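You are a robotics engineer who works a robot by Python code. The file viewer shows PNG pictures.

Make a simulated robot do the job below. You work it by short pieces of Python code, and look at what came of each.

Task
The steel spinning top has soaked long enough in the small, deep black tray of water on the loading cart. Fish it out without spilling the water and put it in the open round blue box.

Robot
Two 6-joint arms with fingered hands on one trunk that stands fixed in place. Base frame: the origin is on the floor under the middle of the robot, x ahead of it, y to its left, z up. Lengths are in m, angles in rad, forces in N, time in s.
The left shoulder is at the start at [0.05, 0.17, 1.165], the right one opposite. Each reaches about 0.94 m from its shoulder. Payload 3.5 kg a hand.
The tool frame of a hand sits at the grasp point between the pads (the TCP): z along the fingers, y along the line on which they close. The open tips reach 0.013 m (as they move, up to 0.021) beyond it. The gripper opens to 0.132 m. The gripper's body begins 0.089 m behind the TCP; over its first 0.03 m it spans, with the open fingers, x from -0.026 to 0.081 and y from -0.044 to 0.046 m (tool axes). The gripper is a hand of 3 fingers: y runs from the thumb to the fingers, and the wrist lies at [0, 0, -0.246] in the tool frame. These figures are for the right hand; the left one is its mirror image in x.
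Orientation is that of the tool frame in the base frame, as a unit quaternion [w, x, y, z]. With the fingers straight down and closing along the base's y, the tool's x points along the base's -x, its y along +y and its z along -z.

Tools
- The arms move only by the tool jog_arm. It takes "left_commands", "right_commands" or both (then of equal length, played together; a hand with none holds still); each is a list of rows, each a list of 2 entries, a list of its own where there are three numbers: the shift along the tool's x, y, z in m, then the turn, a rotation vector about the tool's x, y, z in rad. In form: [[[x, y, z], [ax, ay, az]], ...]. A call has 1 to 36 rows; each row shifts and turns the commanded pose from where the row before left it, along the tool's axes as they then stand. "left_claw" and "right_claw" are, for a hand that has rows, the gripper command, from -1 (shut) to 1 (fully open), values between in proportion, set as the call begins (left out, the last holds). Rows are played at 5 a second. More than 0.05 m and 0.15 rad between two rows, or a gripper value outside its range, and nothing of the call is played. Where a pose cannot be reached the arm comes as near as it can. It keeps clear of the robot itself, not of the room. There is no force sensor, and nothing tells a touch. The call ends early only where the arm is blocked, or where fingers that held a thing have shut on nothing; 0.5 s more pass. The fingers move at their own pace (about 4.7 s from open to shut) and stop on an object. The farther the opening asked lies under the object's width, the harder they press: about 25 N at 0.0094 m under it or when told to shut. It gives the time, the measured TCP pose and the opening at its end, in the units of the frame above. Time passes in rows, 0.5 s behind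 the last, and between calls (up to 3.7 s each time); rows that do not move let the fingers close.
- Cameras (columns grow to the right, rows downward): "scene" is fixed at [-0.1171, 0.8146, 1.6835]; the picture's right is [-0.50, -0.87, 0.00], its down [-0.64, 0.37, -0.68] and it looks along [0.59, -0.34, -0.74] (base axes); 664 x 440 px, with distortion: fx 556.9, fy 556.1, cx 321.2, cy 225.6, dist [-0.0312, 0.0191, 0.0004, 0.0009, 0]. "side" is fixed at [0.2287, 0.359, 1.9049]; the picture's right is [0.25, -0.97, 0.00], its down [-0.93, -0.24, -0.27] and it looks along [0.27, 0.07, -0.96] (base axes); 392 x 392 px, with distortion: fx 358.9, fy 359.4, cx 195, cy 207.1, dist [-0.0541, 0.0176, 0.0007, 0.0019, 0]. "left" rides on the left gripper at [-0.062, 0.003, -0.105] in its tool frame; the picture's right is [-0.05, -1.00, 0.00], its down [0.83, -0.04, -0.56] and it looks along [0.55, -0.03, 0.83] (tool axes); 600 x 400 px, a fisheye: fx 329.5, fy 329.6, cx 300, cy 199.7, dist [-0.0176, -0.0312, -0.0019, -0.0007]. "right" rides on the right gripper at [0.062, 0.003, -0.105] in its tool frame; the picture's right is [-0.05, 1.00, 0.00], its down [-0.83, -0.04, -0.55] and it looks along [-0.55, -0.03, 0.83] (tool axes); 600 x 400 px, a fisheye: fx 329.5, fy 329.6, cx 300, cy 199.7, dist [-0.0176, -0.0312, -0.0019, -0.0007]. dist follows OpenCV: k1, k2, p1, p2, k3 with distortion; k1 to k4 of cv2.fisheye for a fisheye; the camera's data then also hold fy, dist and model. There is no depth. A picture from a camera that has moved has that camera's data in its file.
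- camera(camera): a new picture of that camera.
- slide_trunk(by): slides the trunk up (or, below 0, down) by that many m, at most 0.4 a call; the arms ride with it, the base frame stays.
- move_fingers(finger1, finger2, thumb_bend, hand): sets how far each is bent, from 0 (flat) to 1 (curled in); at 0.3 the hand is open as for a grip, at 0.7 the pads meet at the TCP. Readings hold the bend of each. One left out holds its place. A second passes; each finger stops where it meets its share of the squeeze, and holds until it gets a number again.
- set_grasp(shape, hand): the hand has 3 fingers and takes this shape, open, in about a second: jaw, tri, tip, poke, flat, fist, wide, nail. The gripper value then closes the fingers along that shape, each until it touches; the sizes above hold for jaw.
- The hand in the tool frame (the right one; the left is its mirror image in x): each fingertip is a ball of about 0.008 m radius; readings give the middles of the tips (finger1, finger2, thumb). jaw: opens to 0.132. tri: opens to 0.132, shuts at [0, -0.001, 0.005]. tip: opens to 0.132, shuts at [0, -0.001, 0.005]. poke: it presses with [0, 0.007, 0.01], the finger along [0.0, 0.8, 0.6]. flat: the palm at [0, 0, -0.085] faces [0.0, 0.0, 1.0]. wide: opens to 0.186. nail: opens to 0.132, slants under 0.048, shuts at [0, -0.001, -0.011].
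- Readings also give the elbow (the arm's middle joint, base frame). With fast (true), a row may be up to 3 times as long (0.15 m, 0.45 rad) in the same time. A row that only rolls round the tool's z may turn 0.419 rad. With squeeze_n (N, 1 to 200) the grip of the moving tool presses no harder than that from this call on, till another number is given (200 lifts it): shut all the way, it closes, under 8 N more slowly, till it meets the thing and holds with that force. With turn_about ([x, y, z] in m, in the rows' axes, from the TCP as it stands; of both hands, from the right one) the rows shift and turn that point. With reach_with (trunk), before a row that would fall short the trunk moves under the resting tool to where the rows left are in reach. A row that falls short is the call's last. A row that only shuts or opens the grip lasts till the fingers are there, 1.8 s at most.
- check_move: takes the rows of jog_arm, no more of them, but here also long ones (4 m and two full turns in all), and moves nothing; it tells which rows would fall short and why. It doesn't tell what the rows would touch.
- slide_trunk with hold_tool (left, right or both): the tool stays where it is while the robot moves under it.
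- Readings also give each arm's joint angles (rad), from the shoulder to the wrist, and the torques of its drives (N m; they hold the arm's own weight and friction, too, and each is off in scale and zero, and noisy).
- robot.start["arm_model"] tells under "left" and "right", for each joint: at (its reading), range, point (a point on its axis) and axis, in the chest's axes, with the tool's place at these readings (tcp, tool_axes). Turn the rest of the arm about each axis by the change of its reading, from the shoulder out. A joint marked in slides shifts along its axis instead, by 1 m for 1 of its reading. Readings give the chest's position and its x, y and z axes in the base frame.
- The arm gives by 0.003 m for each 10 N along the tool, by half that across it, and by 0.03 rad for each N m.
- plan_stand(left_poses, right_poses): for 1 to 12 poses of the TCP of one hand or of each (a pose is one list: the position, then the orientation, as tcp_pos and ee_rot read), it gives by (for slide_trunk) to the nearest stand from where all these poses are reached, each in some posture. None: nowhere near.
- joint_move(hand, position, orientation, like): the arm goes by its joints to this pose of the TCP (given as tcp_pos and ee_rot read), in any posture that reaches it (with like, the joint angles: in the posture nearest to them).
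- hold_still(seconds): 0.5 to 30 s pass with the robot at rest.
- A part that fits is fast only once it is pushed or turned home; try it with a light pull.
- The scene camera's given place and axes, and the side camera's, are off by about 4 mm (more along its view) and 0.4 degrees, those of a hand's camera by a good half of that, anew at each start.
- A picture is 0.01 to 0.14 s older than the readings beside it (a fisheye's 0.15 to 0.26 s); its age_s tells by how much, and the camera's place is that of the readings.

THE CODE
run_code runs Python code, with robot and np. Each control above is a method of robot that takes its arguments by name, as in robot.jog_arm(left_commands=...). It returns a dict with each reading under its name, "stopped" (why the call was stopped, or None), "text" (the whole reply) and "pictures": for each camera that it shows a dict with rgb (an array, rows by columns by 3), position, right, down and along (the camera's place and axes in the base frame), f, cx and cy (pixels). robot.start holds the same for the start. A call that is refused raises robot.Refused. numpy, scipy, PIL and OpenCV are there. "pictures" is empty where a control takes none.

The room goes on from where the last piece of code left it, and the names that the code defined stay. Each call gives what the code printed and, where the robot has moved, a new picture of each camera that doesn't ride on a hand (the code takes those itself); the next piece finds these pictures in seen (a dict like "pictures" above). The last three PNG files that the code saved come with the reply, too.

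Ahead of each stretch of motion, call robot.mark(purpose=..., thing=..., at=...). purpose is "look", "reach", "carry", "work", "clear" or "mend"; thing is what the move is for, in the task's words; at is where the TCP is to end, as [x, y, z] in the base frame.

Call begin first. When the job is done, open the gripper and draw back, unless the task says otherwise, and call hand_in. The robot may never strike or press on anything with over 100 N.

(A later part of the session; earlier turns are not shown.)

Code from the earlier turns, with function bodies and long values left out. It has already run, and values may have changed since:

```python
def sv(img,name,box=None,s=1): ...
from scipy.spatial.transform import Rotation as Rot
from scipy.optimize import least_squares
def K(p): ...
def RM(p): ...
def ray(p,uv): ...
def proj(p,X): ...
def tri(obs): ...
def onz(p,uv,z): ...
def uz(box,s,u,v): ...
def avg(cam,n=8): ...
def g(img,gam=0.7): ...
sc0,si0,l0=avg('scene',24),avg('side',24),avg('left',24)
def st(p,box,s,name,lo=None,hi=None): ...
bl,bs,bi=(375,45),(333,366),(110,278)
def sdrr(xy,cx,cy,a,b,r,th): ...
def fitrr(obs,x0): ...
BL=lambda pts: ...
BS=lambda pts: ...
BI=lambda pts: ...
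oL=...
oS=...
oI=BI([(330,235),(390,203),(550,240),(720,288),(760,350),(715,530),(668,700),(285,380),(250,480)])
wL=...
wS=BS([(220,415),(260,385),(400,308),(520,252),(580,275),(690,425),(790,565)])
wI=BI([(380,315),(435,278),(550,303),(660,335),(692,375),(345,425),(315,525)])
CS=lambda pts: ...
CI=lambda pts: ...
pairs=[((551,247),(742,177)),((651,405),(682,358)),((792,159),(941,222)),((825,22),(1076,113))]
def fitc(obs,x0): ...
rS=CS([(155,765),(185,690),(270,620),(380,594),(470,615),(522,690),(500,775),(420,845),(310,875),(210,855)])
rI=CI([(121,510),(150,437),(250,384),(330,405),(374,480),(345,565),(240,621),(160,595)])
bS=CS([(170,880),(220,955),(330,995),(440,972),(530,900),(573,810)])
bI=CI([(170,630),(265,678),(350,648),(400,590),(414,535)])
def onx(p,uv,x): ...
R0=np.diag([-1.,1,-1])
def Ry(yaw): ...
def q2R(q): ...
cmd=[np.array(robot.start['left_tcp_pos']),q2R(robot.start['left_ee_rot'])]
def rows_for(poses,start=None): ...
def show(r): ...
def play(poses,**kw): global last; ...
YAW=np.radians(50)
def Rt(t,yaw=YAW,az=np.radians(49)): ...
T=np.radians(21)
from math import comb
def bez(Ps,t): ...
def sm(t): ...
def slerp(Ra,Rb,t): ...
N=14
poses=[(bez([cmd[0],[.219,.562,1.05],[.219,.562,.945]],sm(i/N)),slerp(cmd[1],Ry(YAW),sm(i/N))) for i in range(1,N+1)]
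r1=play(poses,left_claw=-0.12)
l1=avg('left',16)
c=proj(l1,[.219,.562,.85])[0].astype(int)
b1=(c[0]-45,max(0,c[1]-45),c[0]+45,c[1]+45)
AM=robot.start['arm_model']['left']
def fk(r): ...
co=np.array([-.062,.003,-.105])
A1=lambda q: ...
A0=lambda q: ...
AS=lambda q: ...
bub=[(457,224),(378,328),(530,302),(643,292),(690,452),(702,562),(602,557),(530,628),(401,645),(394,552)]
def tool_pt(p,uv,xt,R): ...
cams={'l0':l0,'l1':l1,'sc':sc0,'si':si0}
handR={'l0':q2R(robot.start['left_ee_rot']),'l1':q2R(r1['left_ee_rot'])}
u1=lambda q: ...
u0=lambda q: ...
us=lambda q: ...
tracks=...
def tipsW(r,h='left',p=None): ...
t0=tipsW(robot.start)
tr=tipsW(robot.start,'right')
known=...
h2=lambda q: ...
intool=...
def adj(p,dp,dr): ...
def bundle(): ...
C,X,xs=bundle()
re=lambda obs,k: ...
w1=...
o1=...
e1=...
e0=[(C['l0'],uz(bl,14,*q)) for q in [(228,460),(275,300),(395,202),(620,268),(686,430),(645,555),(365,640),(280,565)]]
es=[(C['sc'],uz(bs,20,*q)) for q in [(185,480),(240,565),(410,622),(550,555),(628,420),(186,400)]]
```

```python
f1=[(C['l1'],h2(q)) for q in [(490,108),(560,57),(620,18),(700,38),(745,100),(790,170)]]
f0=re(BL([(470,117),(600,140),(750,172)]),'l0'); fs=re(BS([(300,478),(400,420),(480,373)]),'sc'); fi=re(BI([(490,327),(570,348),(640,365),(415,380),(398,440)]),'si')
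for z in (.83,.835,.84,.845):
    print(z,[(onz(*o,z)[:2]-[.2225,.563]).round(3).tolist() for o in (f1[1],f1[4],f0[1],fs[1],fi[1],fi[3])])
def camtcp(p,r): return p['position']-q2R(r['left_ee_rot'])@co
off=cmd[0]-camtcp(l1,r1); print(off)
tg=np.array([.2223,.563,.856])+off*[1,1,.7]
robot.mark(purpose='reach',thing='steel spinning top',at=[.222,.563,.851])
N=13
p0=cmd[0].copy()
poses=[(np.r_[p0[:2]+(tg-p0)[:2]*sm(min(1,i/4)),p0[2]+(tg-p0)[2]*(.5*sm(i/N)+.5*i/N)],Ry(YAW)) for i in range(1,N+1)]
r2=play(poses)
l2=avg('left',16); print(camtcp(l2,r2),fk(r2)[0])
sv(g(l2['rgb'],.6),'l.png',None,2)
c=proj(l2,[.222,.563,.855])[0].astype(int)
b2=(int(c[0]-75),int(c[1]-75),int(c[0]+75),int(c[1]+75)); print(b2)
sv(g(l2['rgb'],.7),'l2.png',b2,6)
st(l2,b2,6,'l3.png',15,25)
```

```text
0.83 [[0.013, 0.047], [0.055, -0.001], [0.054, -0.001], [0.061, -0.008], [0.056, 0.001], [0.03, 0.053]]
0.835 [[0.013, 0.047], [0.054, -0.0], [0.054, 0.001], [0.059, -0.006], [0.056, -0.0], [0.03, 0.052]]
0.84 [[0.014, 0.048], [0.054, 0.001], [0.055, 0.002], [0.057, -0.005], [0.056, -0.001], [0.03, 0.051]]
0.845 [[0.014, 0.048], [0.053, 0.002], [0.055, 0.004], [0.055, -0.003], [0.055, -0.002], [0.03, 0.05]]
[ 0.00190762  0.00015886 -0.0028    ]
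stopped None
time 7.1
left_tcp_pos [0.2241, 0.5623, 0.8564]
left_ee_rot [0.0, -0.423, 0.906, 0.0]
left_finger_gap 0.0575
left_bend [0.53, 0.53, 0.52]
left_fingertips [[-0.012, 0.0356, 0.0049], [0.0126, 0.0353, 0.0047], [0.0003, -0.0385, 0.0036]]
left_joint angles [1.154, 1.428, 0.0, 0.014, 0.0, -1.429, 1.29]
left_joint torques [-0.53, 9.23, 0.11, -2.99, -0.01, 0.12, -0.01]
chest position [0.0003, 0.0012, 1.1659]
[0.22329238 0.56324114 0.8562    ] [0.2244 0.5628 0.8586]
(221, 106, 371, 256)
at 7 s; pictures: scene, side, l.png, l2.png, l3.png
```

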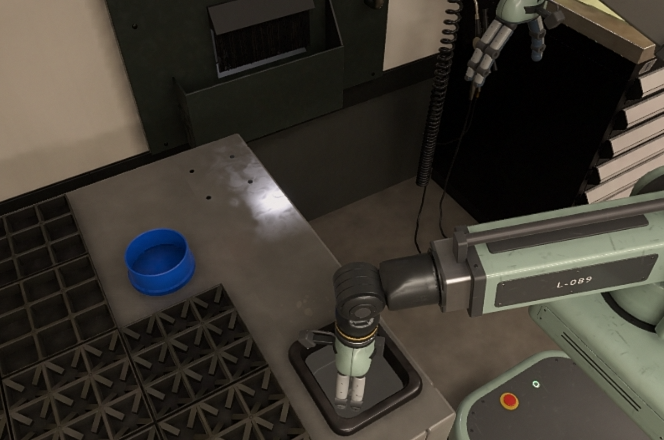

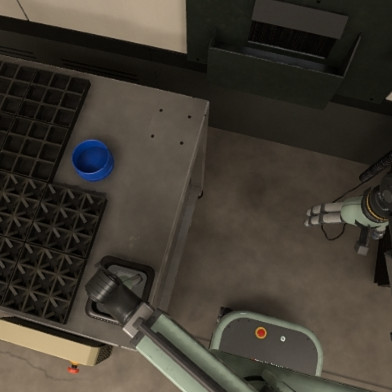

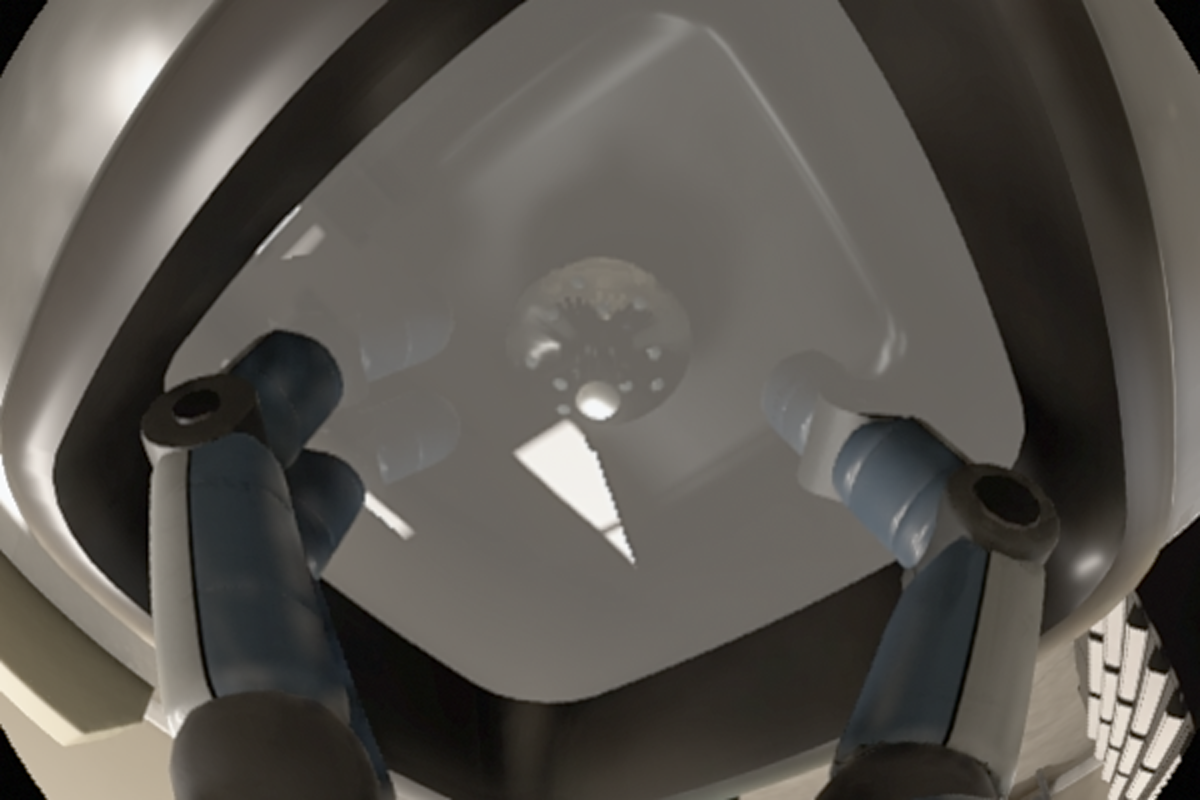

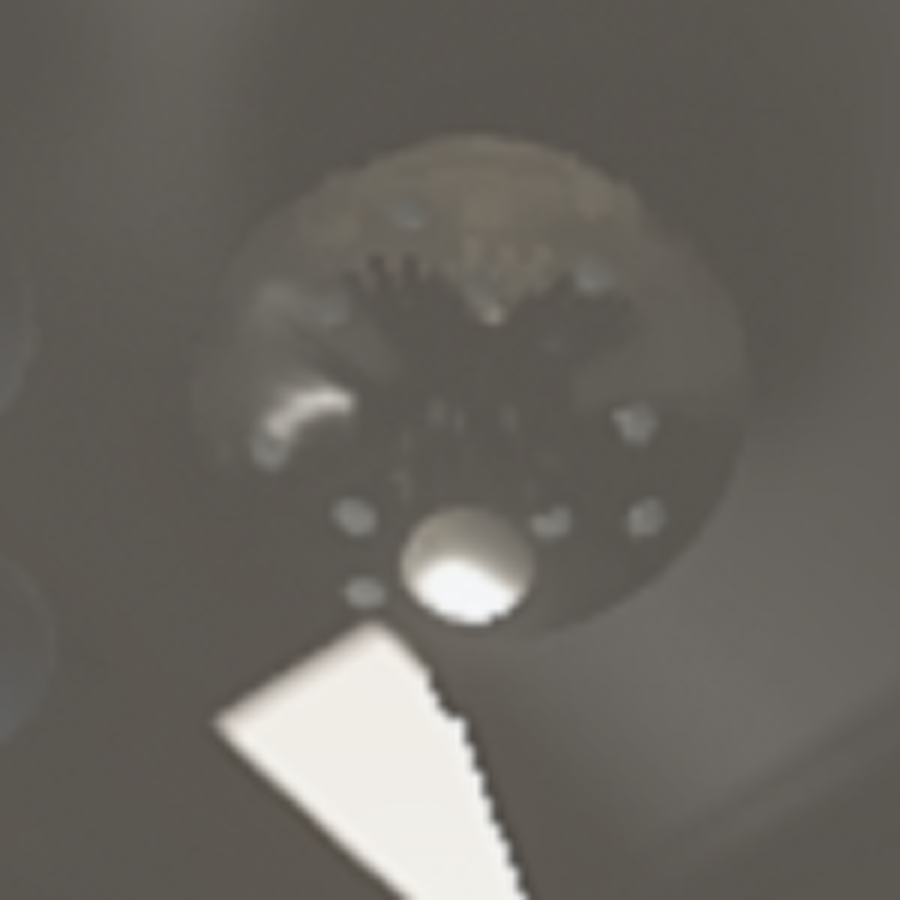

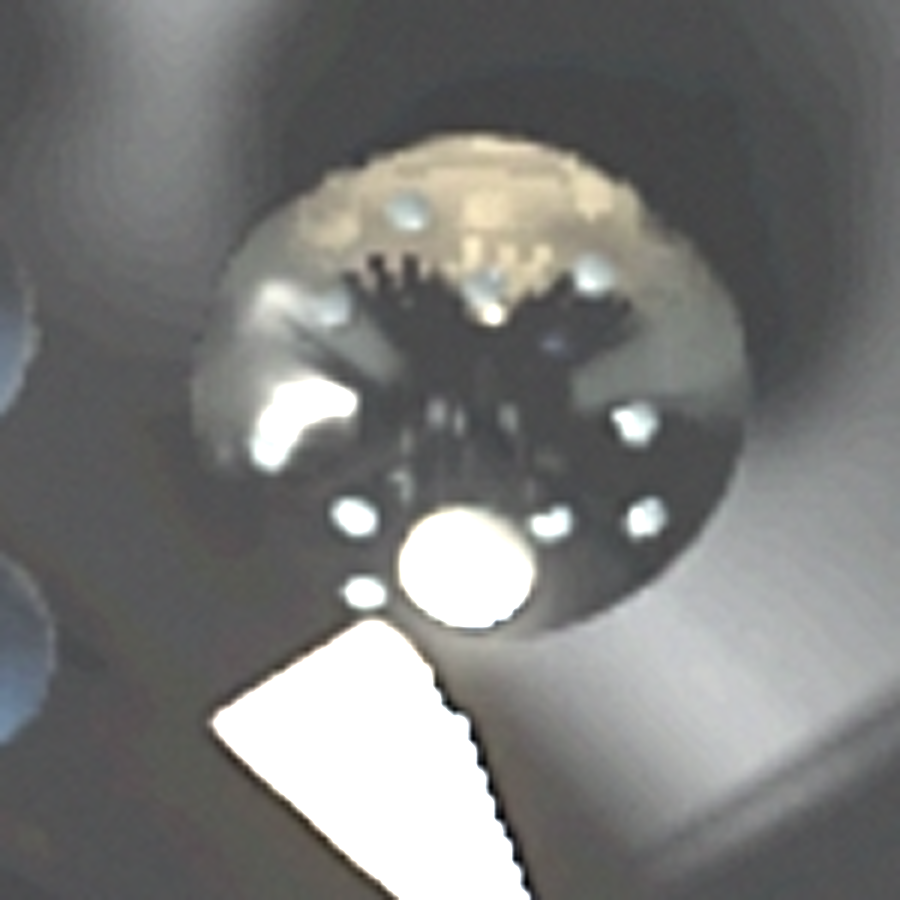

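```python
sv(g(l1['rgb'],.6),'l.png',(160,110,440,260),4)
st(l2,(160,110,440,260),4,'l2.png',15,25)
cams['l2']=l2; handR['l2']=q2R(r2['left_ee_rot'])
u2=lambda q:('l2',uz(b2,6,*q))
for t,q in zip(tracks,[(467,567),(407,211),(330,305),(484,290),(592,273),(634,423),(645,517),(550,523),(364,592),(354,516)]): t.append(u2(q))
from scipy.optimize import brentq
def projw(p,X,zw,mode):
    X=np.array(X,float)
    if X[2]>=zw or mode=='none': return proj(p,X)[0]
    if mode=='squash': return proj(p,[X[0],X[1],zw-(zw-X[2])/1.333])[0]
    o=p['position']; v=X[:2]-o[:2]; D=np.linalg.norm(v); h=o[2]-zw; d=zw-X[2]
    s=brentq(lambda s:s/np.hypot(s,h)-1.333*(D-s)/np.hypot(D-s,d),0,D,xtol=1e-14)
    return proj(p,np.r_[o[:2]+v/D*s,zw])[0]
ZW={'l0':.8857,'l1':.8857,'sc':.8857,'si':.8857,'l2':.887}
def bundle(mode):
    hs=list(handR); n0=18+6*len(hs)
    def build(x,noise=True):
        C={'sc':adj(cams['sc'],x[0:3],x[3:6]),'si':adj(cams['si'],x[6:9],x[9:12])}
        for i,h in enumerate(hs):
            e=x[18+6*i:24+6*i]*noise; C[h]=adj(cams[h],handR[h]@x[12:15]+e[:3],handR[h]@x[15:18]+e[3:])
        return C
    sig=np.array(([.004]*3+[.006]*3)*2+[.002]*3+[.0035]*3+([.0005]*3+[.002]*3)*len(hs))
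    X0=np.array([tri([(cams[c],uv) for c,uv in t])[0] for t in tracks])
    def f(x):
        C=build(x); Cn=build(x,False); X=x[n0:].reshape(-1,3); r=[x[:n0]/sig]
        for t,Xi in zip(tracks,X):
            for c,uv in t: r.append((projw(C[c],Xi,ZW[c],mode)-uv)/.3)
        for c,uv,W,s in known: r.append((proj(C[c],W)[0]-uv)/s)
        for c,uv,Pt in intool: r.append((proj(Cn[c],cams[c]['position']+handR[c]@(np.array(Pt)-co))[0]-uv)/2.5)
        return np.concatenate(r)
    s=least_squares(f,np.r_[np.zeros(n0),X0.ravel()],x_scale=.003)
    print(mode,'cost',s.cost); print(s.x[:n0].reshape(-1,6).round(4)); return build(s.x),s.x[n0:].reshape(-1,3),s.x
res={}
for m in ('none','squash','snell'):
    res[m]=bundle(m); Cm,Xm,_=res[m]; print(Xm[:11].round(4))
    for W in tipsW(r2,p=camtcp(l2,r2)): print('tip shift',((projw(Cm['l2'],W,.887,m)-proj(Cm['l2'],W)[0])*4).round(1))
```

```text
none cost 18.498913001876875
[[-0.0002  0.0007  0.0048  0.0046 -0.0032 -0.0058]
 [-0.001  -0.0017  0.0006 -0.0035  0.0016  0.0012]
 [-0.0025  0.0012 -0.003  -0.0007 -0.0027  0.0007]
 [ 0.0001 -0.0001  0.     -0.001  -0.0007  0.0002]
 [-0.0001  0.0002 -0.0001  0.0008  0.0002 -0.0001]
 [ 0.0001 -0.0006  0.0003 -0.0008  0.0001  0.0005]]
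[[0.2225 0.5637 0.8685]
 [0.2282 0.5776 0.85  ]
 [0.2203 0.5754 0.8504]
 [0.2291 0.571  0.8516]
 [0.2351 0.5672 0.8504]
 [0.2311 0.5569 0.8511]
 [0.2274 0.5501 0.8505]
 [0.2225 0.5547 0.8524]
 [0.2084 0.5573 0.8513]
 [0.2121 0.5629 0.852 ]
 [0.7845 0.6103 0.903 ]]
tip shift [0. 0.]
tip shift [0. 0.]
tip shift [0. 0.]
squash cost 18.86907857930359
[[-0.0002  0.0007  0.0051  0.0046 -0.003  -0.0057]
 [-0.001  -0.0017  0.0006 -0.0036  0.0016  0.0013]
 [-0.0025  0.0012 -0.003  -0.0008 -0.0028  0.0006]
 [ 0.0001 -0.0001  0.     -0.0009 -0.0007  0.0002]
 [-0.0001  0.0002 -0.0001  0.0008  0.0001 -0.0001]
 [ 0.0001 -0.0006  0.0003 -0.0009  0.0001  0.0005]]
[[0.2225 0.5636 0.8623]
 [0.2282 0.5776 0.8377]
 [0.2203 0.5754 0.8381]
 [0.2291 0.5709 0.8398]
 [0.2351 0.5672 0.8382]
 [0.2311 0.5568 0.8391]
 [0.2274 0.55   0.8383]
 [0.2225 0.5546 0.8408]
 [0.2084 0.5572 0.8393]
 [0.2121 0.5628 0.8403]
 [0.7846 0.6103 0.9028]]
tip shift [-23.   40.9]
tip shift [-18.2  49.2]
tip shift [21.2 45.8]
snell cost 20.002794418172172
[[ 0.0003  0.0009  0.006   0.0043 -0.0014 -0.0055]
 [-0.0007 -0.0017  0.0002 -0.004   0.002   0.0016]
 [-0.0028  0.0011 -0.0033 -0.0013 -0.0025  0.0001]
 [ 0.0001 -0.0001  0.     -0.0005 -0.0007 -0.    ]
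 [-0.      0.0002 -0.0003  0.0009 -0.      0.0001]
 [ 0.0002 -0.0005  0.0005 -0.0012  0.0001  0.0007]]
[[0.2223 0.5632 0.8592]
 [0.228  0.5772 0.8341]
 [0.22   0.575  0.8343]
 [0.2289 0.5704 0.836 ]
 [0.235  0.5666 0.8343]
 [0.231  0.556  0.834 ]
 [0.2272 0.5492 0.8326]
 [0.2223 0.5538 0.8355]
 [0.2075 0.5559 0.8316]
 [0.2115 0.5619 0.834 ]
 [0.7846 0.6102 0.9015]]
tip shift [-28.1  49.9]
tip shift [-25.1  68. ]
tip shift [28.1 61.4]
at 7 s; pictures: l.png, l2.png
```

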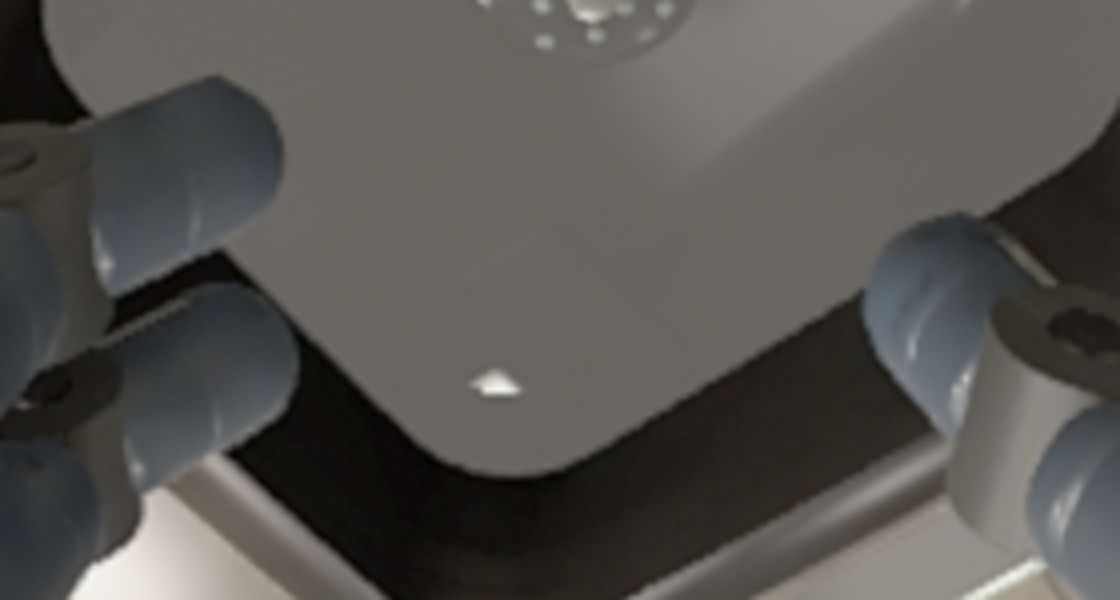

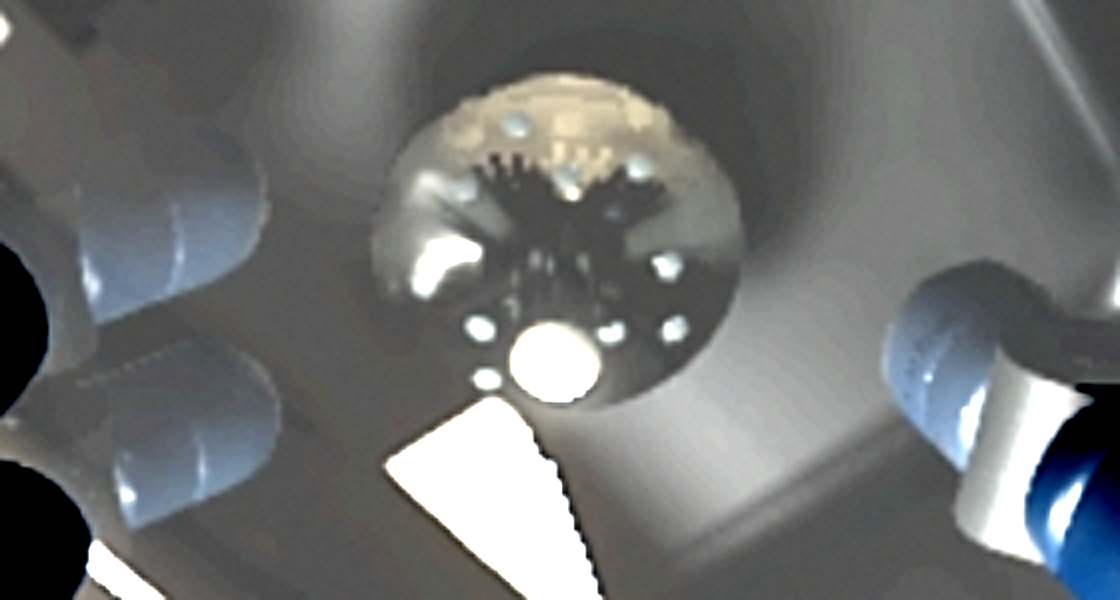

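```python
C,X,xs=res['squash']
e2=[(C['l2'],uz(b2,6,*q)) for q in [(192,385),(222,268),(310,190),(470,131),(640,200),(725,290),(750,390),(722,500),(650,585),(530,640),(200,450)]]
print('body app',fitc(re(e1,'l1')+re(e0,'l0')+re(es,'sc')+e2,[.22,.56,.84,.018]))
for z in (.84,.843,.846,.849):
    pts=np.array([onz(*o,z) for o in e2]); print(z,np.hypot(*(pts[:,:2]-X[0,:2]).T).round(4))
f2=[(C['l2'],h2(q)) for q in [(480,125),(560,62),(750,78),(810,180),(860,280),(560,120),(700,480)]]
for z in (.83,.835,.84,.845):
    print(z,[(onz(*o,z)[:2]-[.2225,.563]).round(3).tolist() for o in f2+re([f1[1],f1[4]],'l1')+re([f0[1]],'l0')+re([fs[1]],'sc')])
w2=[(C['l2'],h2(q)) for q in [(520,5),(420,90),(310,193),(230,283),(175,355),(330,585),(420,645),(490,688),(550,703),(620,690),(760,632),(885,568),(1023,420),(1005,340),(940,190),(880,70),(842,8)]]
wat=fitrr(re(wL,'l0')+re(wS,'sc')+re(w1,'l1')+w2,[.22,.56,.07,.06,.02,0,.88]); print('water',wat)
print('rim',fitc(re(rS,'sc')+re(rI,'si'),[.6,.7,.95,.06]),'base',fitc(re(bS,'sc')+re(bI,'si'),[.6,.7,.9,.06]))
```

```text
body app (array([0.222 , 0.5631, 0.8474, 0.0192]), np.float64(0.0021))
0.84 [0.0202 0.0182 0.0161 0.0161 0.0161 0.0185 0.0206 0.023  0.025  0.0263
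 0.0216]
0.843 [0.0196 0.0184 0.0168 0.0173 0.0169 0.0184 0.0199 0.0215 0.023  0.0242
 0.0205]
0.846 [0.019  0.0186 0.0177 0.0185 0.0176 0.0186 0.0193 0.0203 0.0212 0.022
 0.0195]
0.849 [0.0186 0.019  0.0185 0.0196 0.0185 0.0188 0.0189 0.019  0.0195 0.0199
 0.0186]
0.83 [[0.006, 0.049], [0.027, 0.049], [0.056, 0.024], [0.055, -0.002], [0.054, -0.03], [0.019, 0.039], [-0.009, -0.057], [0.013, 0.048], [0.055, -0.0], [0.055, -0.0], [0.06, -0.007]]
0.835 [[0.007, 0.049], [0.027, 0.049], [0.055, 0.025], [0.054, 0.0], [0.053, -0.027], [0.02, 0.04], [-0.007, -0.053], [0.014, 0.048], [0.055, 0.001], [0.055, 0.001], [0.058, -0.005]]
0.84 [[0.009, 0.049], [0.028, 0.049], [0.055, 0.026], [0.054, 0.002], [0.053, -0.024], [0.021, 0.04], [-0.006, -0.049], [0.014, 0.048], [0.054, 0.002], [0.055, 0.003], [0.056, -0.004]]
0.845 [[0.01, 0.049], [0.028, 0.049], [0.054, 0.027], [0.053, 0.004], [0.052, -0.021], [0.022, 0.04], [-0.004, -0.045], [0.015, 0.048], [0.054, 0.003], [0.055, 0.005], [0.054, -0.002]]
water (array([0.2225, 0.5631, 0.0654, 0.059 , 0.0213, 0.0062, 0.8832]), np.float64(0.0027))
rim (array([0.5604, 0.7532, 0.9546, 0.0525]), np.float64(0.0018)) base (array([0.5605, 0.7537, 0.9076, 0.0588]), np.float64(0.0016))
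at 7 s; pictures: none, as the robot has not moved
```

```python
robot.mark(purpose='reach',thing='steel spinning top',at=[.2225,.563,.837])
p0=cmd[0].copy(); d=np.array([-.0008,0,-.019])
r3=play([(p0+d*t,Ry(YAW)) for t in (.3,.65,.9,1)])
if r3['stopped'] is None:
    r4=play([(cmd[0],cmd[1])]*2,left_claw=-1,squeeze_n=12)
l3=avg('left',12); print(camtcp(l3,last),fk(last)[0]); print(last['text'][:300])
sv(g(l3['rgb'],.6),'l.png',None,2)
st(l3,(160,110,440,280),4,'l2.png',15,25)
```

```text
stopped None
time 8.3
left_tcp_pos [0.2216, 0.5621, 0.8375]
left_ee_rot [-0.001, -0.423, 0.906, -0.001]
left_finger_gap 0.0576
left_bend [0.53, 0.53, 0.52]
left_fingertips [[-0.012, 0.0356, 0.0049], [0.0126, 0.0353, 0.0047], [0.0003, -0.0385, 0.0036]]
left_joint angles [1.157, 1.384, 0.0, 0.016, 0.0, -1.386, 1.286]
left_joint torques [-0.37, 9.0, 0.16, -4.02, 0.01, 0.13, 0.01]
chest position [0.0003, 0.0011, 1.1659]
stopped None
time 10.4
left_tcp_pos [0.2217, 0.562, 0.8374]
left_ee_rot [0.0, -0.423, 0.906, 0.0]
left_finger_gap 0.0297
left_bend [0.6, 0.62, 0.61]
left_fingertips [[-0.0121, 0.0248, 0.0053], [0.0121, 0.0218, 0.0051], [0.0001, -0.0233, 0.0048]]
left_joint angles [1.157, 1.384, 0.0, 0.016, 0.0, -1.386, 1.286]
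left_joint torques [-0.41, 9.66, 0.24, -4.11, -0.1, 0.07, 0.02]
chest position [0.0003, 0.0011, 1.1659]
[0.21989238 0.56284114 0.8369    ] [0.2226 0.562  0.8394]
time: 10.4
left_tcp_pos: [0.2217, 0.562, 0.8374]
left_ee_rot: [0.0, -0.423, 0.906, 0.0]
left_finger_gap: 0.0297
left_shape: jaw
left_bend: [0.6, 0.62, 0.61]
left_fingertips: [[-0.0121, 0.0248, 0.0053], [0.0121, 0.0218, 0.0051], [0.0001, -0.0233, 0.0048]]
left_joint angles: [1.157, 1.384, 0.0, 0.016,
at 10 s; pictures: scene, side, l.png, l2.png
```

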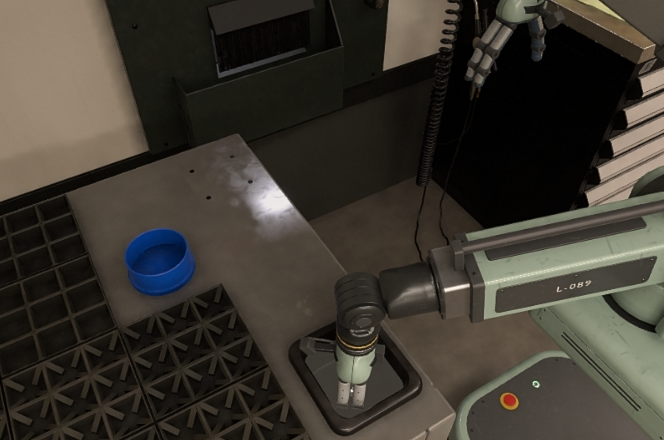

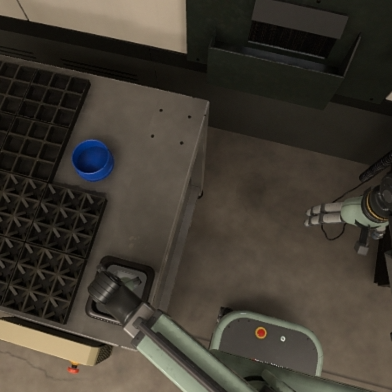

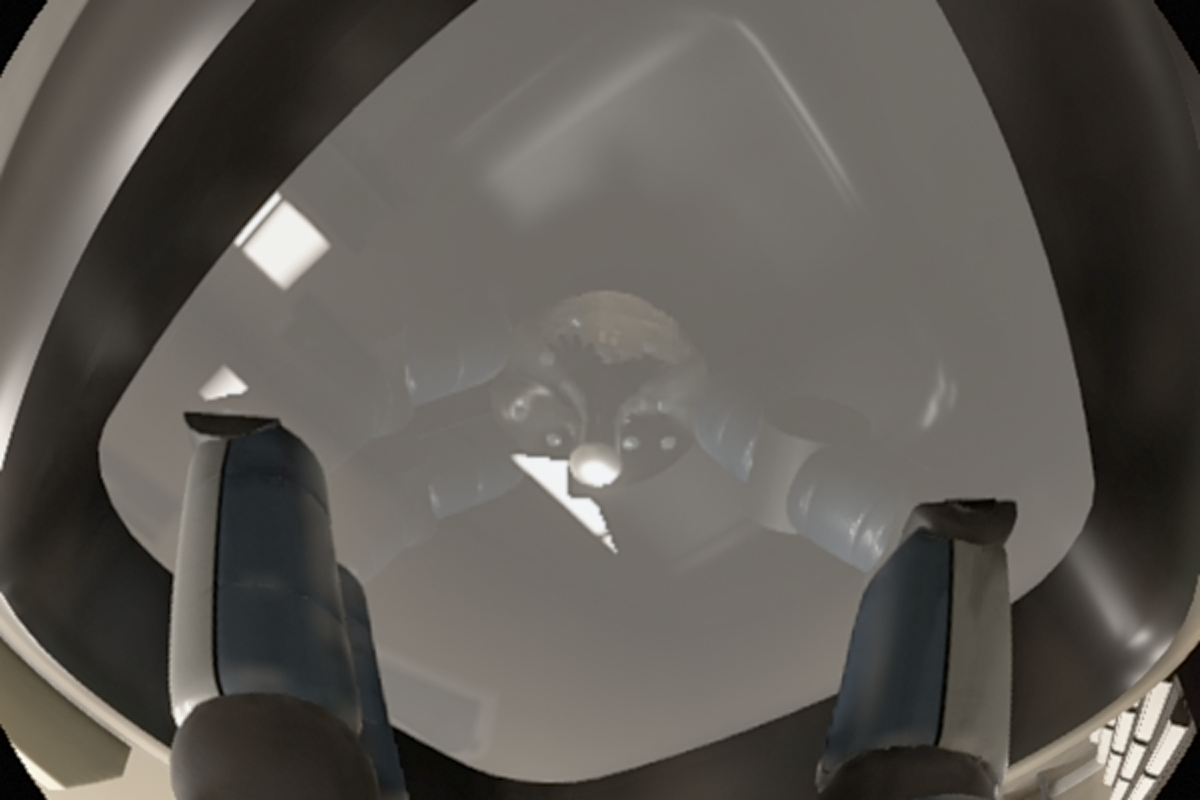

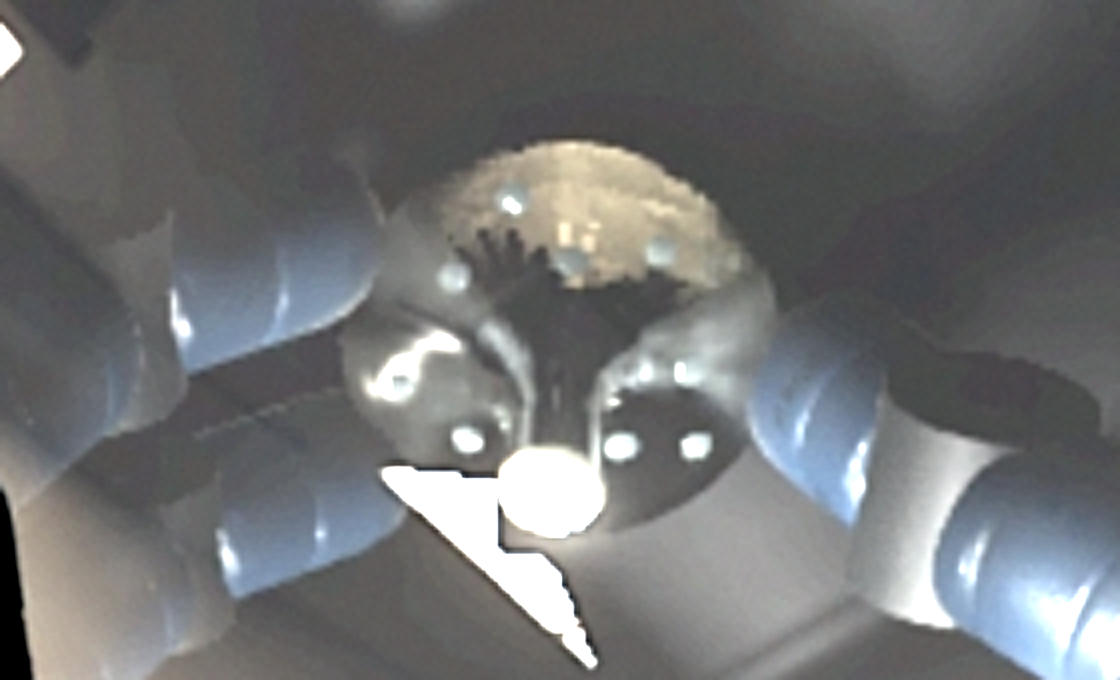

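```python
robot.mark(purpose='carry',thing='steel spinning top',at=[.222,.563,.945])
p0=cmd[0].copy(); N=14
r5=play([(p0+np.array([0,0,.108])*(.7*sm(i/N)+.3*i/N),Ry(YAW)) for i in range(1,N+1)])
l4=avg('left',8)
sv(g(l4['rgb'],.6),'l.png',None,2)
sv(g(l4['rgb'],.7),'l2.png',(200,80,400,270),5)
s4=avg('scene',6); sv(g(s4['rgb'],.6),'sc.png',(270,290,470,440),5)
```

```text
stopped None
time 13.7
left_tcp_pos [0.2229, 0.5634, 0.9448]
left_ee_rot [0.0, -0.423, 0.906, 0.0]
left_finger_gap 0.0296
left_bend [0.6, 0.62, 0.61]
left_fingertips [[-0.0121, 0.0248, 0.0053], [0.0121, 0.0218, 0.0051], [0.0001, -0.0233, 0.0048]]
left_joint angles [1.157, 1.635, 0.0, 0.009, 0.0, -1.637, 1.286]
left_joint torques [-0.34, 10.61, 0.16, 2.16, -0.02, -0.05, -0.01]
chest position [0.0003, 0.0012, 1.1658]
at 14 s; pictures: scene, side, l.png, l2.png, sc.png
```

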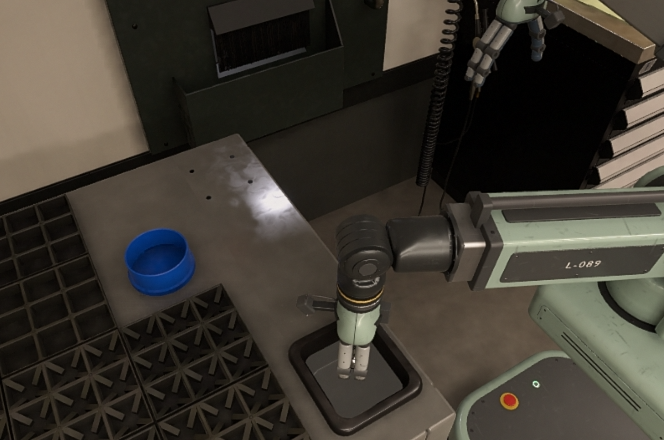

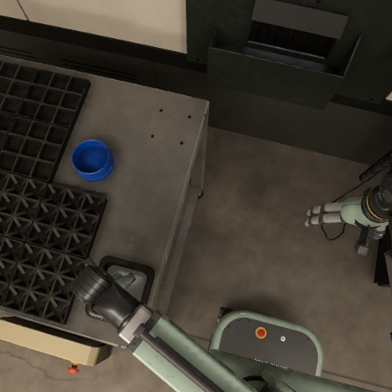

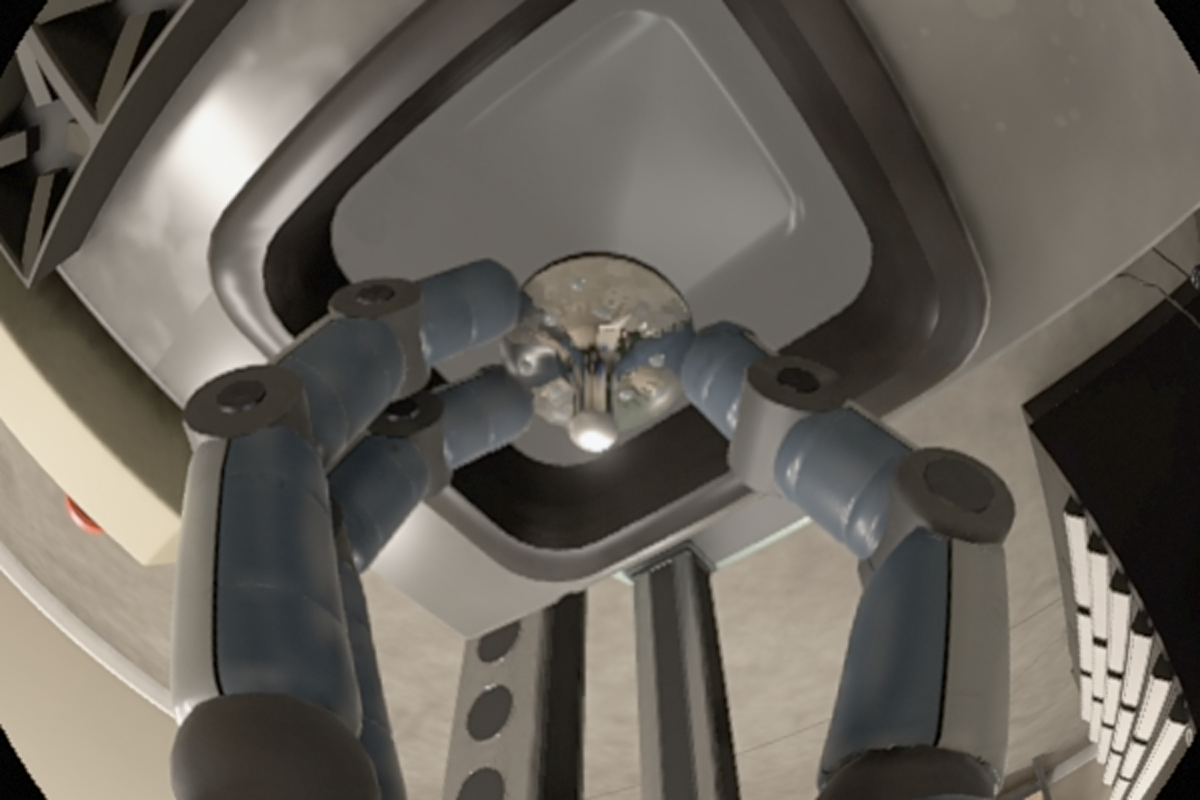

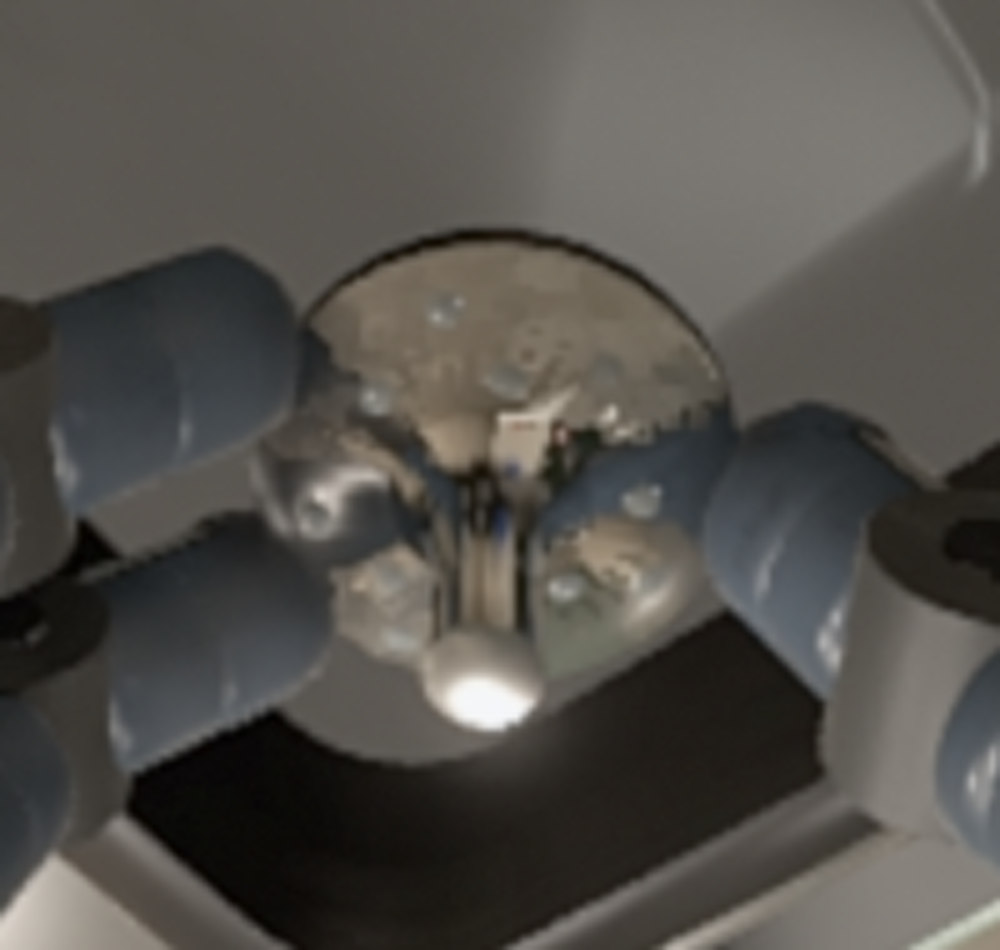

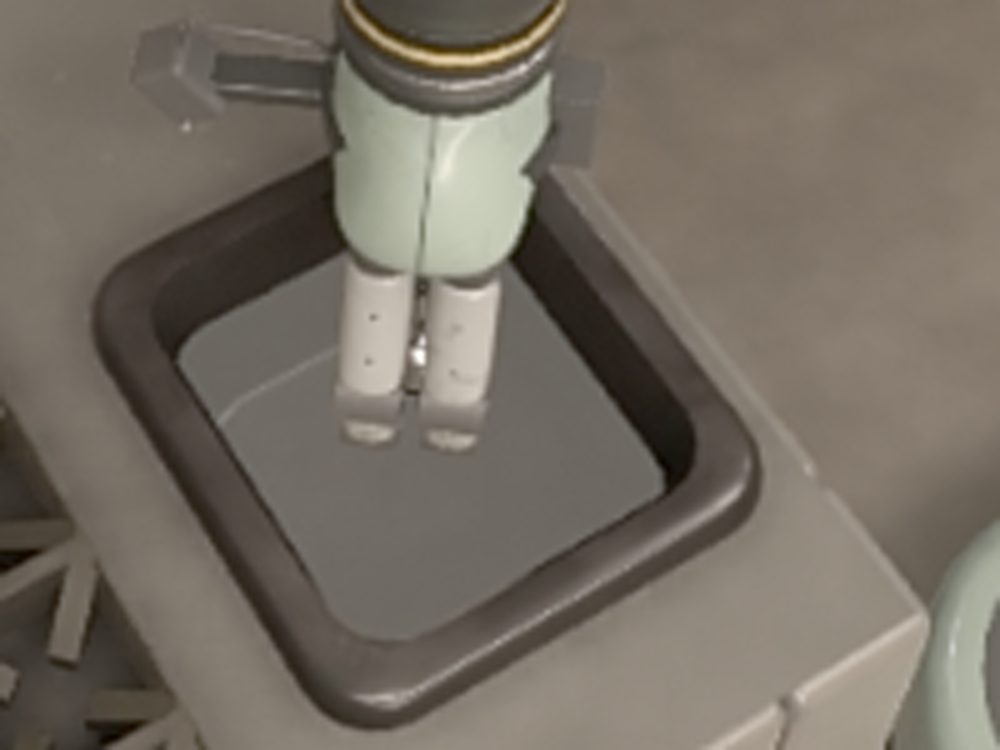

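```python
print('floor',fitc(re(CS([(200,820),(240,745),(320,698),(400,685),(470,695)]),'sc')+re(CI([(155,540),(180,475),(240,437),(300,430),(350,445)]),'si'),[.56,.753,.91,.05]))
for z in (.904,.908,.912):
    print(z,[np.hypot(*(onz(*o,z)[:2]-[.5604,.7532])).round(4).item() for o in re(CS([(200,820),(240,745),(320,698),(400,685),(470,695)]),'sc')+re(CI([(180,475),(240,437),(300,430)]),'si')])
print('grid corner',tri(re(CS([(727,923)]),'sc')+[(C['si'],uz((0,0),3,315,590))]))
def cal(p,r):
    R=q2R(r['left_ee_rot']); return adj(p,R@xs[12:15],R@xs[15:18])
def tool_pt(p,r,q,xt):
    R=q2R(r['left_ee_rot']); o,d=ray(cal(p,r),h2(q)); d=R.T@d; c=co+xs[12:15]; return (c+d*(xt-c[0])/d[0]).round(4)
for lab,p,r,items in [('open .0575',l1,r1,[('th mid',(1003,498),-.0115),('th mid out',(1059,520),-.0105),('th dist',(862,385),-.0105),('th dist out',(910,402),-.0095),('f mid',(197,405),-.0225),('f mid out',(141,425),-.0215),('f dist',(320,298),-.0215),('f dist out',(277,308),-.0205)]),
 ('held',l4,r5,[('th mid',(955,480),-.0115),('th mid out',(1015,500),-.0105),('th dist',(797,377),-.0105),('th dist out',(850,390),-.0095),('f mid',(241,395),-.0225),('f mid out',(184,412),-.0215),('f dist',(375,294),-.0215),('f dist out',(328,303),-.0205)])]:
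    print(lab)
    for n,q,xt in items: print('  ',n,tool_pt(p,r,q,xt))
```

```text
floor (array([0.5608, 0.7531, 0.9144, 0.0518]), np.float64(0.0014))
0.904 [0.0555, 0.0614, 0.0622, 0.0607, 0.0591, 0.0588, 0.0575, 0.0564]
0.908 [0.0534, 0.058, 0.0585, 0.0572, 0.0564, 0.0566, 0.0553, 0.0547]
0.912 [0.0516, 0.0547, 0.0547, 0.0536, 0.0537, 0.0544, 0.053, 0.0529]
grid corner (array([0.4609, 0.6807, 0.9285]), [0.0016, 0.0016])
open .0575
   th mid [-0.0115 -0.0557 -0.0494]
   th mid out [-0.0105 -0.0656 -0.0537]
   th dist [-0.0105 -0.0427 -0.0191]
   th dist out [-0.0095 -0.0513 -0.0222]
   f mid [-0.0225  0.0525 -0.0497]
   f mid out [-0.0215  0.0604 -0.0534]
   f dist [-0.0215  0.0474 -0.0171]
   f dist out [-0.0205  0.0549 -0.0188]
held
   th mid [-0.0115 -0.049  -0.0453]
   th mid out [-0.0105 -0.0593 -0.0488]
   th dist [-0.0105 -0.0313 -0.0177]
   th dist out [-0.0095 -0.0408 -0.0194]
   f mid [-0.0225  0.0466 -0.0472]
   f mid out [-0.0215  0.0546 -0.0501]
   f dist [-0.0215  0.0379 -0.0158]
   f dist out [-0.0205  0.0459 -0.0172]
at 14 s; pictures: none, as the robot has not moved
```

```python
robot.mark(purpose='carry',thing='steel spinning top',at=[.569,.757,.936])
p0=cmd[0].copy(); N=19
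Ps=[p0,[.23,.57,1.02],[.535,.72,1.05],[.558,.744,.983]]
poses=[(bez(Ps,sm(i/N)),Rt(T*sm(sm(i/N)))) for i in range(1,N+1)]
rows=rows_for(poses); print(max(np.linalg.norm(r[0]) for r in rows)); print(np.array([p for p,_ in poses]).round(3))
ck=robot.check_move(left_commands=rows)['text']; print(ck)
if 'every row is in reach' in ck:
    robot.hold_still(seconds=2)
    r6=play(poses)
    l5=avg('left',8); sc5=avg('scene',8); si5=avg('side',8); print(camtcp(l5,r6),fk(r6)[0])
    sv(g(l5['rgb'],.7),'l.png',None,2)
    sv(g(sc5['rgb'],.7),'sc.png',(100,130,280,310),6)
```

```text
0.04271965951437027
[[0.224 0.563 0.945]
 [0.225 0.564 0.95 ]
 [0.229 0.566 0.958]
 [0.236 0.571 0.968]
 [0.25  0.578 0.978]
 [0.27  0.588 0.989]
 [0.297 0.602 0.999]
 [0.329 0.619 1.008]
 [0.366 0.637 1.015]
 [0.403 0.657 1.019]
 [0.44  0.676 1.02 ]
 [0.474 0.694 1.019]
 [0.502 0.709 1.015]
 [0.524 0.722 1.009]
 [0.54  0.731 1.002]
 [0.55  0.738 0.995]
 [0.555 0.741 0.989]
 [0.557 0.743 0.985]
 [0.558 0.744 0.983]]
every row is in reach
left fingertips at the last pose, as now bent (base frame): [[0.546, 0.769, 0.983], [0.534, 0.75, 0.975], [0.575, 0.73, 0.98]]
stopped None
time 20.0
left_tcp_pos [0.557, 0.7434, 0.984]
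left_ee_rot [0.163, -0.416, 0.891, 0.074]
left_finger_gap 0.0296
left_bend [0.6, 0.62, 0.61]
left_fingertips [[-0.0121, 0.0248, 0.0053], [0.0121, 0.0218, 0.0051], [0.0001, -0.0233, 0.0048]]
left_joint angles [0.843, 1.646, 0.0, 0.26, -0.007, -1.283, 1.602]
left_joint torques [-0.78, 16.36, 0.1, 2.31, -0.04, 0.54, 0.04]
chest position [0.0007, 0.0014, 1.1658]
[0.55763615 0.74337576 0.98529921] [0.5589 0.7431 0.9871]
at 20 s; pictures: scene, side, l.png, sc.png
```

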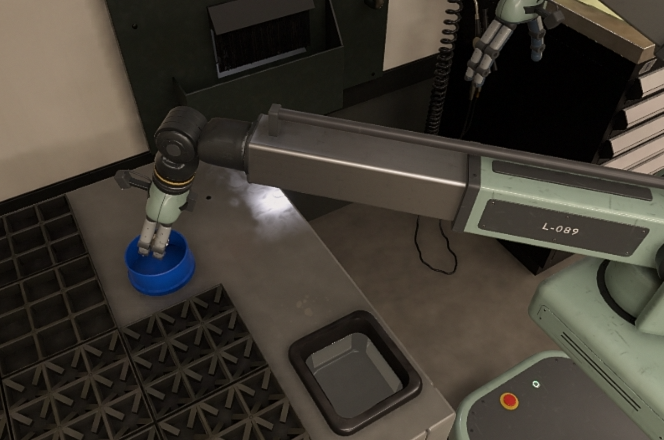

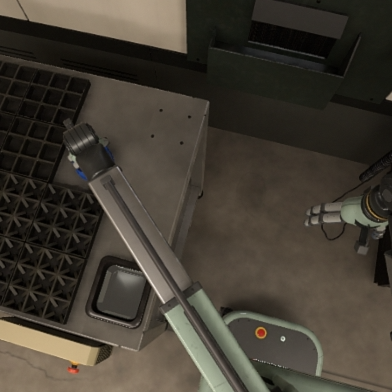

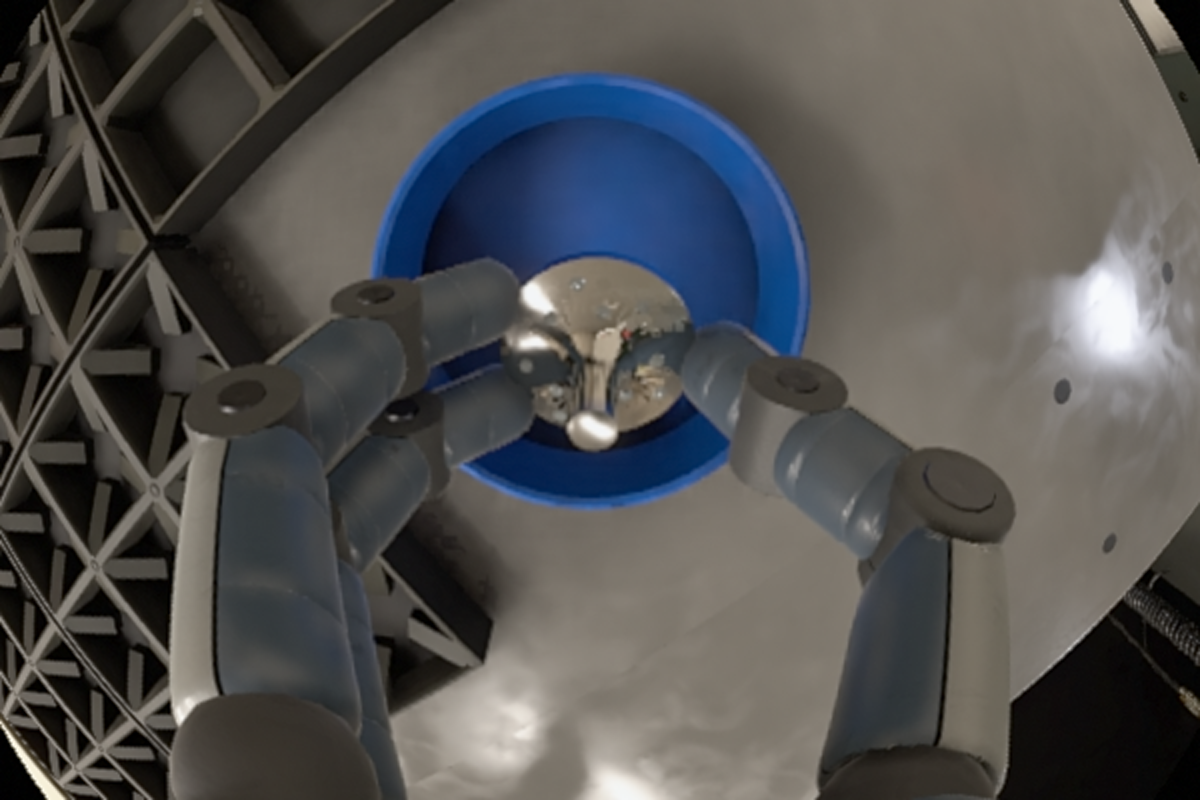

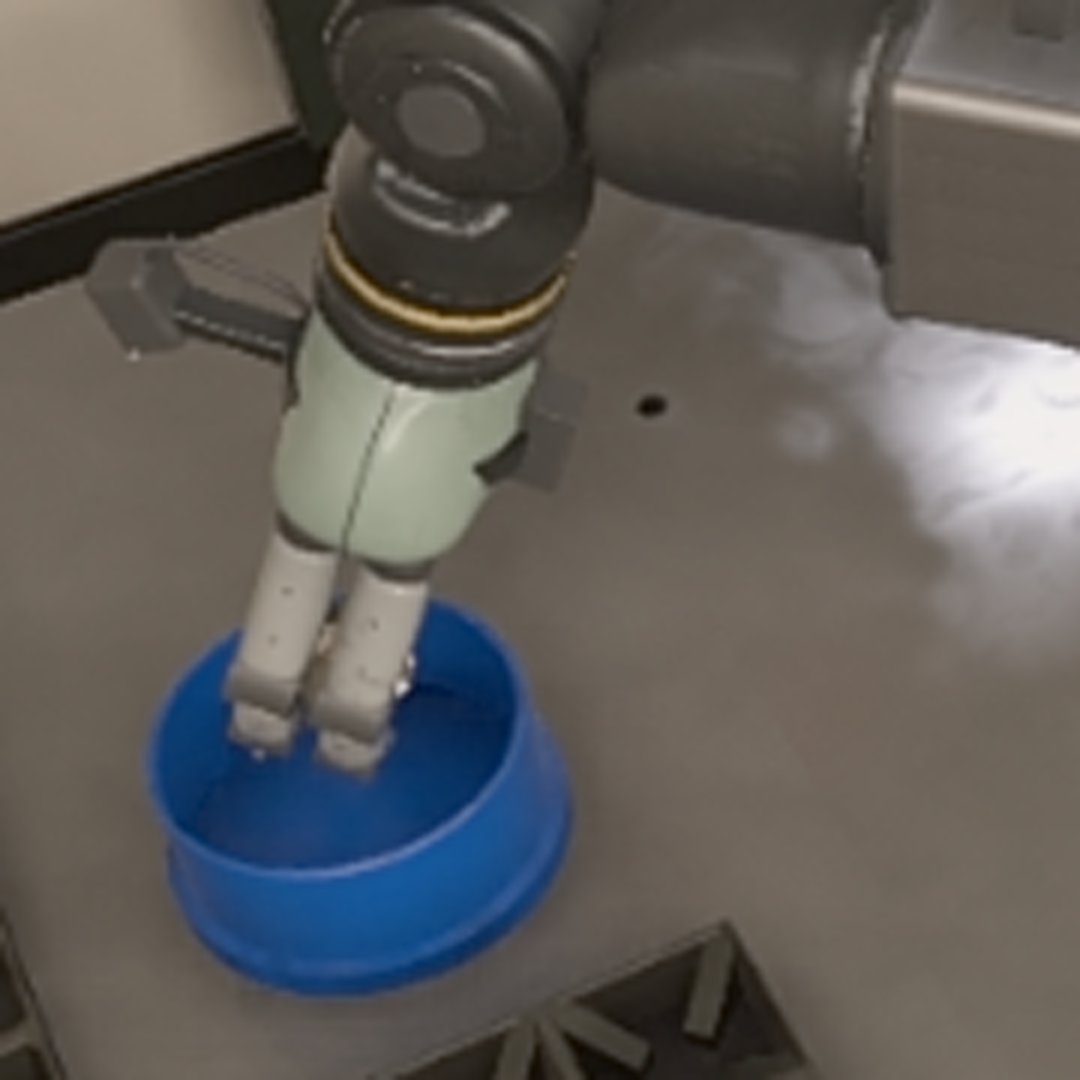

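```python
c5=cal(l5,r6)
ro=[(c5,h2(q)) for q in [(373,270),(400,182),(470,108),(590,72),(700,101),(778,178),(809,280),(800,350),(700,478),(600,509),(520,498),(470,473)]]
fl=[(c5,h2(q)) for q in [(424,265),(447,195),(500,142),(590,116),(680,141),(740,205),(758,285),(590,451),(660,437),(540,443)]]
def circ(obs,z):
    Q=np.array([onz(*o,z) for o in obs]); s=least_squares(lambda x:np.hypot(Q[:,0]-x[0],Q[:,1]-x[1])-x[2],[.56,.75,.05]); return s.x.round(4),np.abs(s.fun).max().round(4)
for z in (.95,.9546,.958): print('rim',z,circ(ro,z))
for z in (.908,.912,.916): print('floor',z,circ(fl,z))
print('hole',tri([(c5,h2((1062,391)))]+re(CS([(651,405)]),'sc')+re(CI([(682,358)]),'si')))
print('joint rim',fitc(ro+re(CS([(149,765),(180,686),(268,614),(380,589),(473,610),(528,690)]),'sc')+re(CI([(116,510),(146,433),(250,379),(333,400)]),'si'),[.56,.75,.95,.05]))
a=np.hstack([sc0['rgb'][290:440,270:450],sc5['rgb'][290:440,270:450]]); sv(g(a,.6),'sc.png',None,4)
```

```text
rim 0.95 (array([0.5632, 0.7548, 0.055 ]), np.float64(0.0004))
rim 0.9546 (array([0.5633, 0.7551, 0.0535]), np.float64(0.0004))
rim 0.958 (array([0.5634, 0.7553, 0.0523]), np.float64(0.0004))
floor 0.908 (array([0.5635, 0.7546, 0.0525]), np.float64(0.0004))
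floor 0.912 (array([0.5637, 0.7548, 0.0515]), np.float64(0.0005))
floor 0.916 (array([0.5637, 0.755 , 0.0504]), np.float64(0.0004))
hole (array([0.6933, 0.6112, 0.901 ]), [0.0012, 0.001, 0.0013])
joint rim (array([0.5631, 0.7541, 0.9514, 0.0547]), np.float64(0.0022))
at 20 s; pictures: sc.png
```

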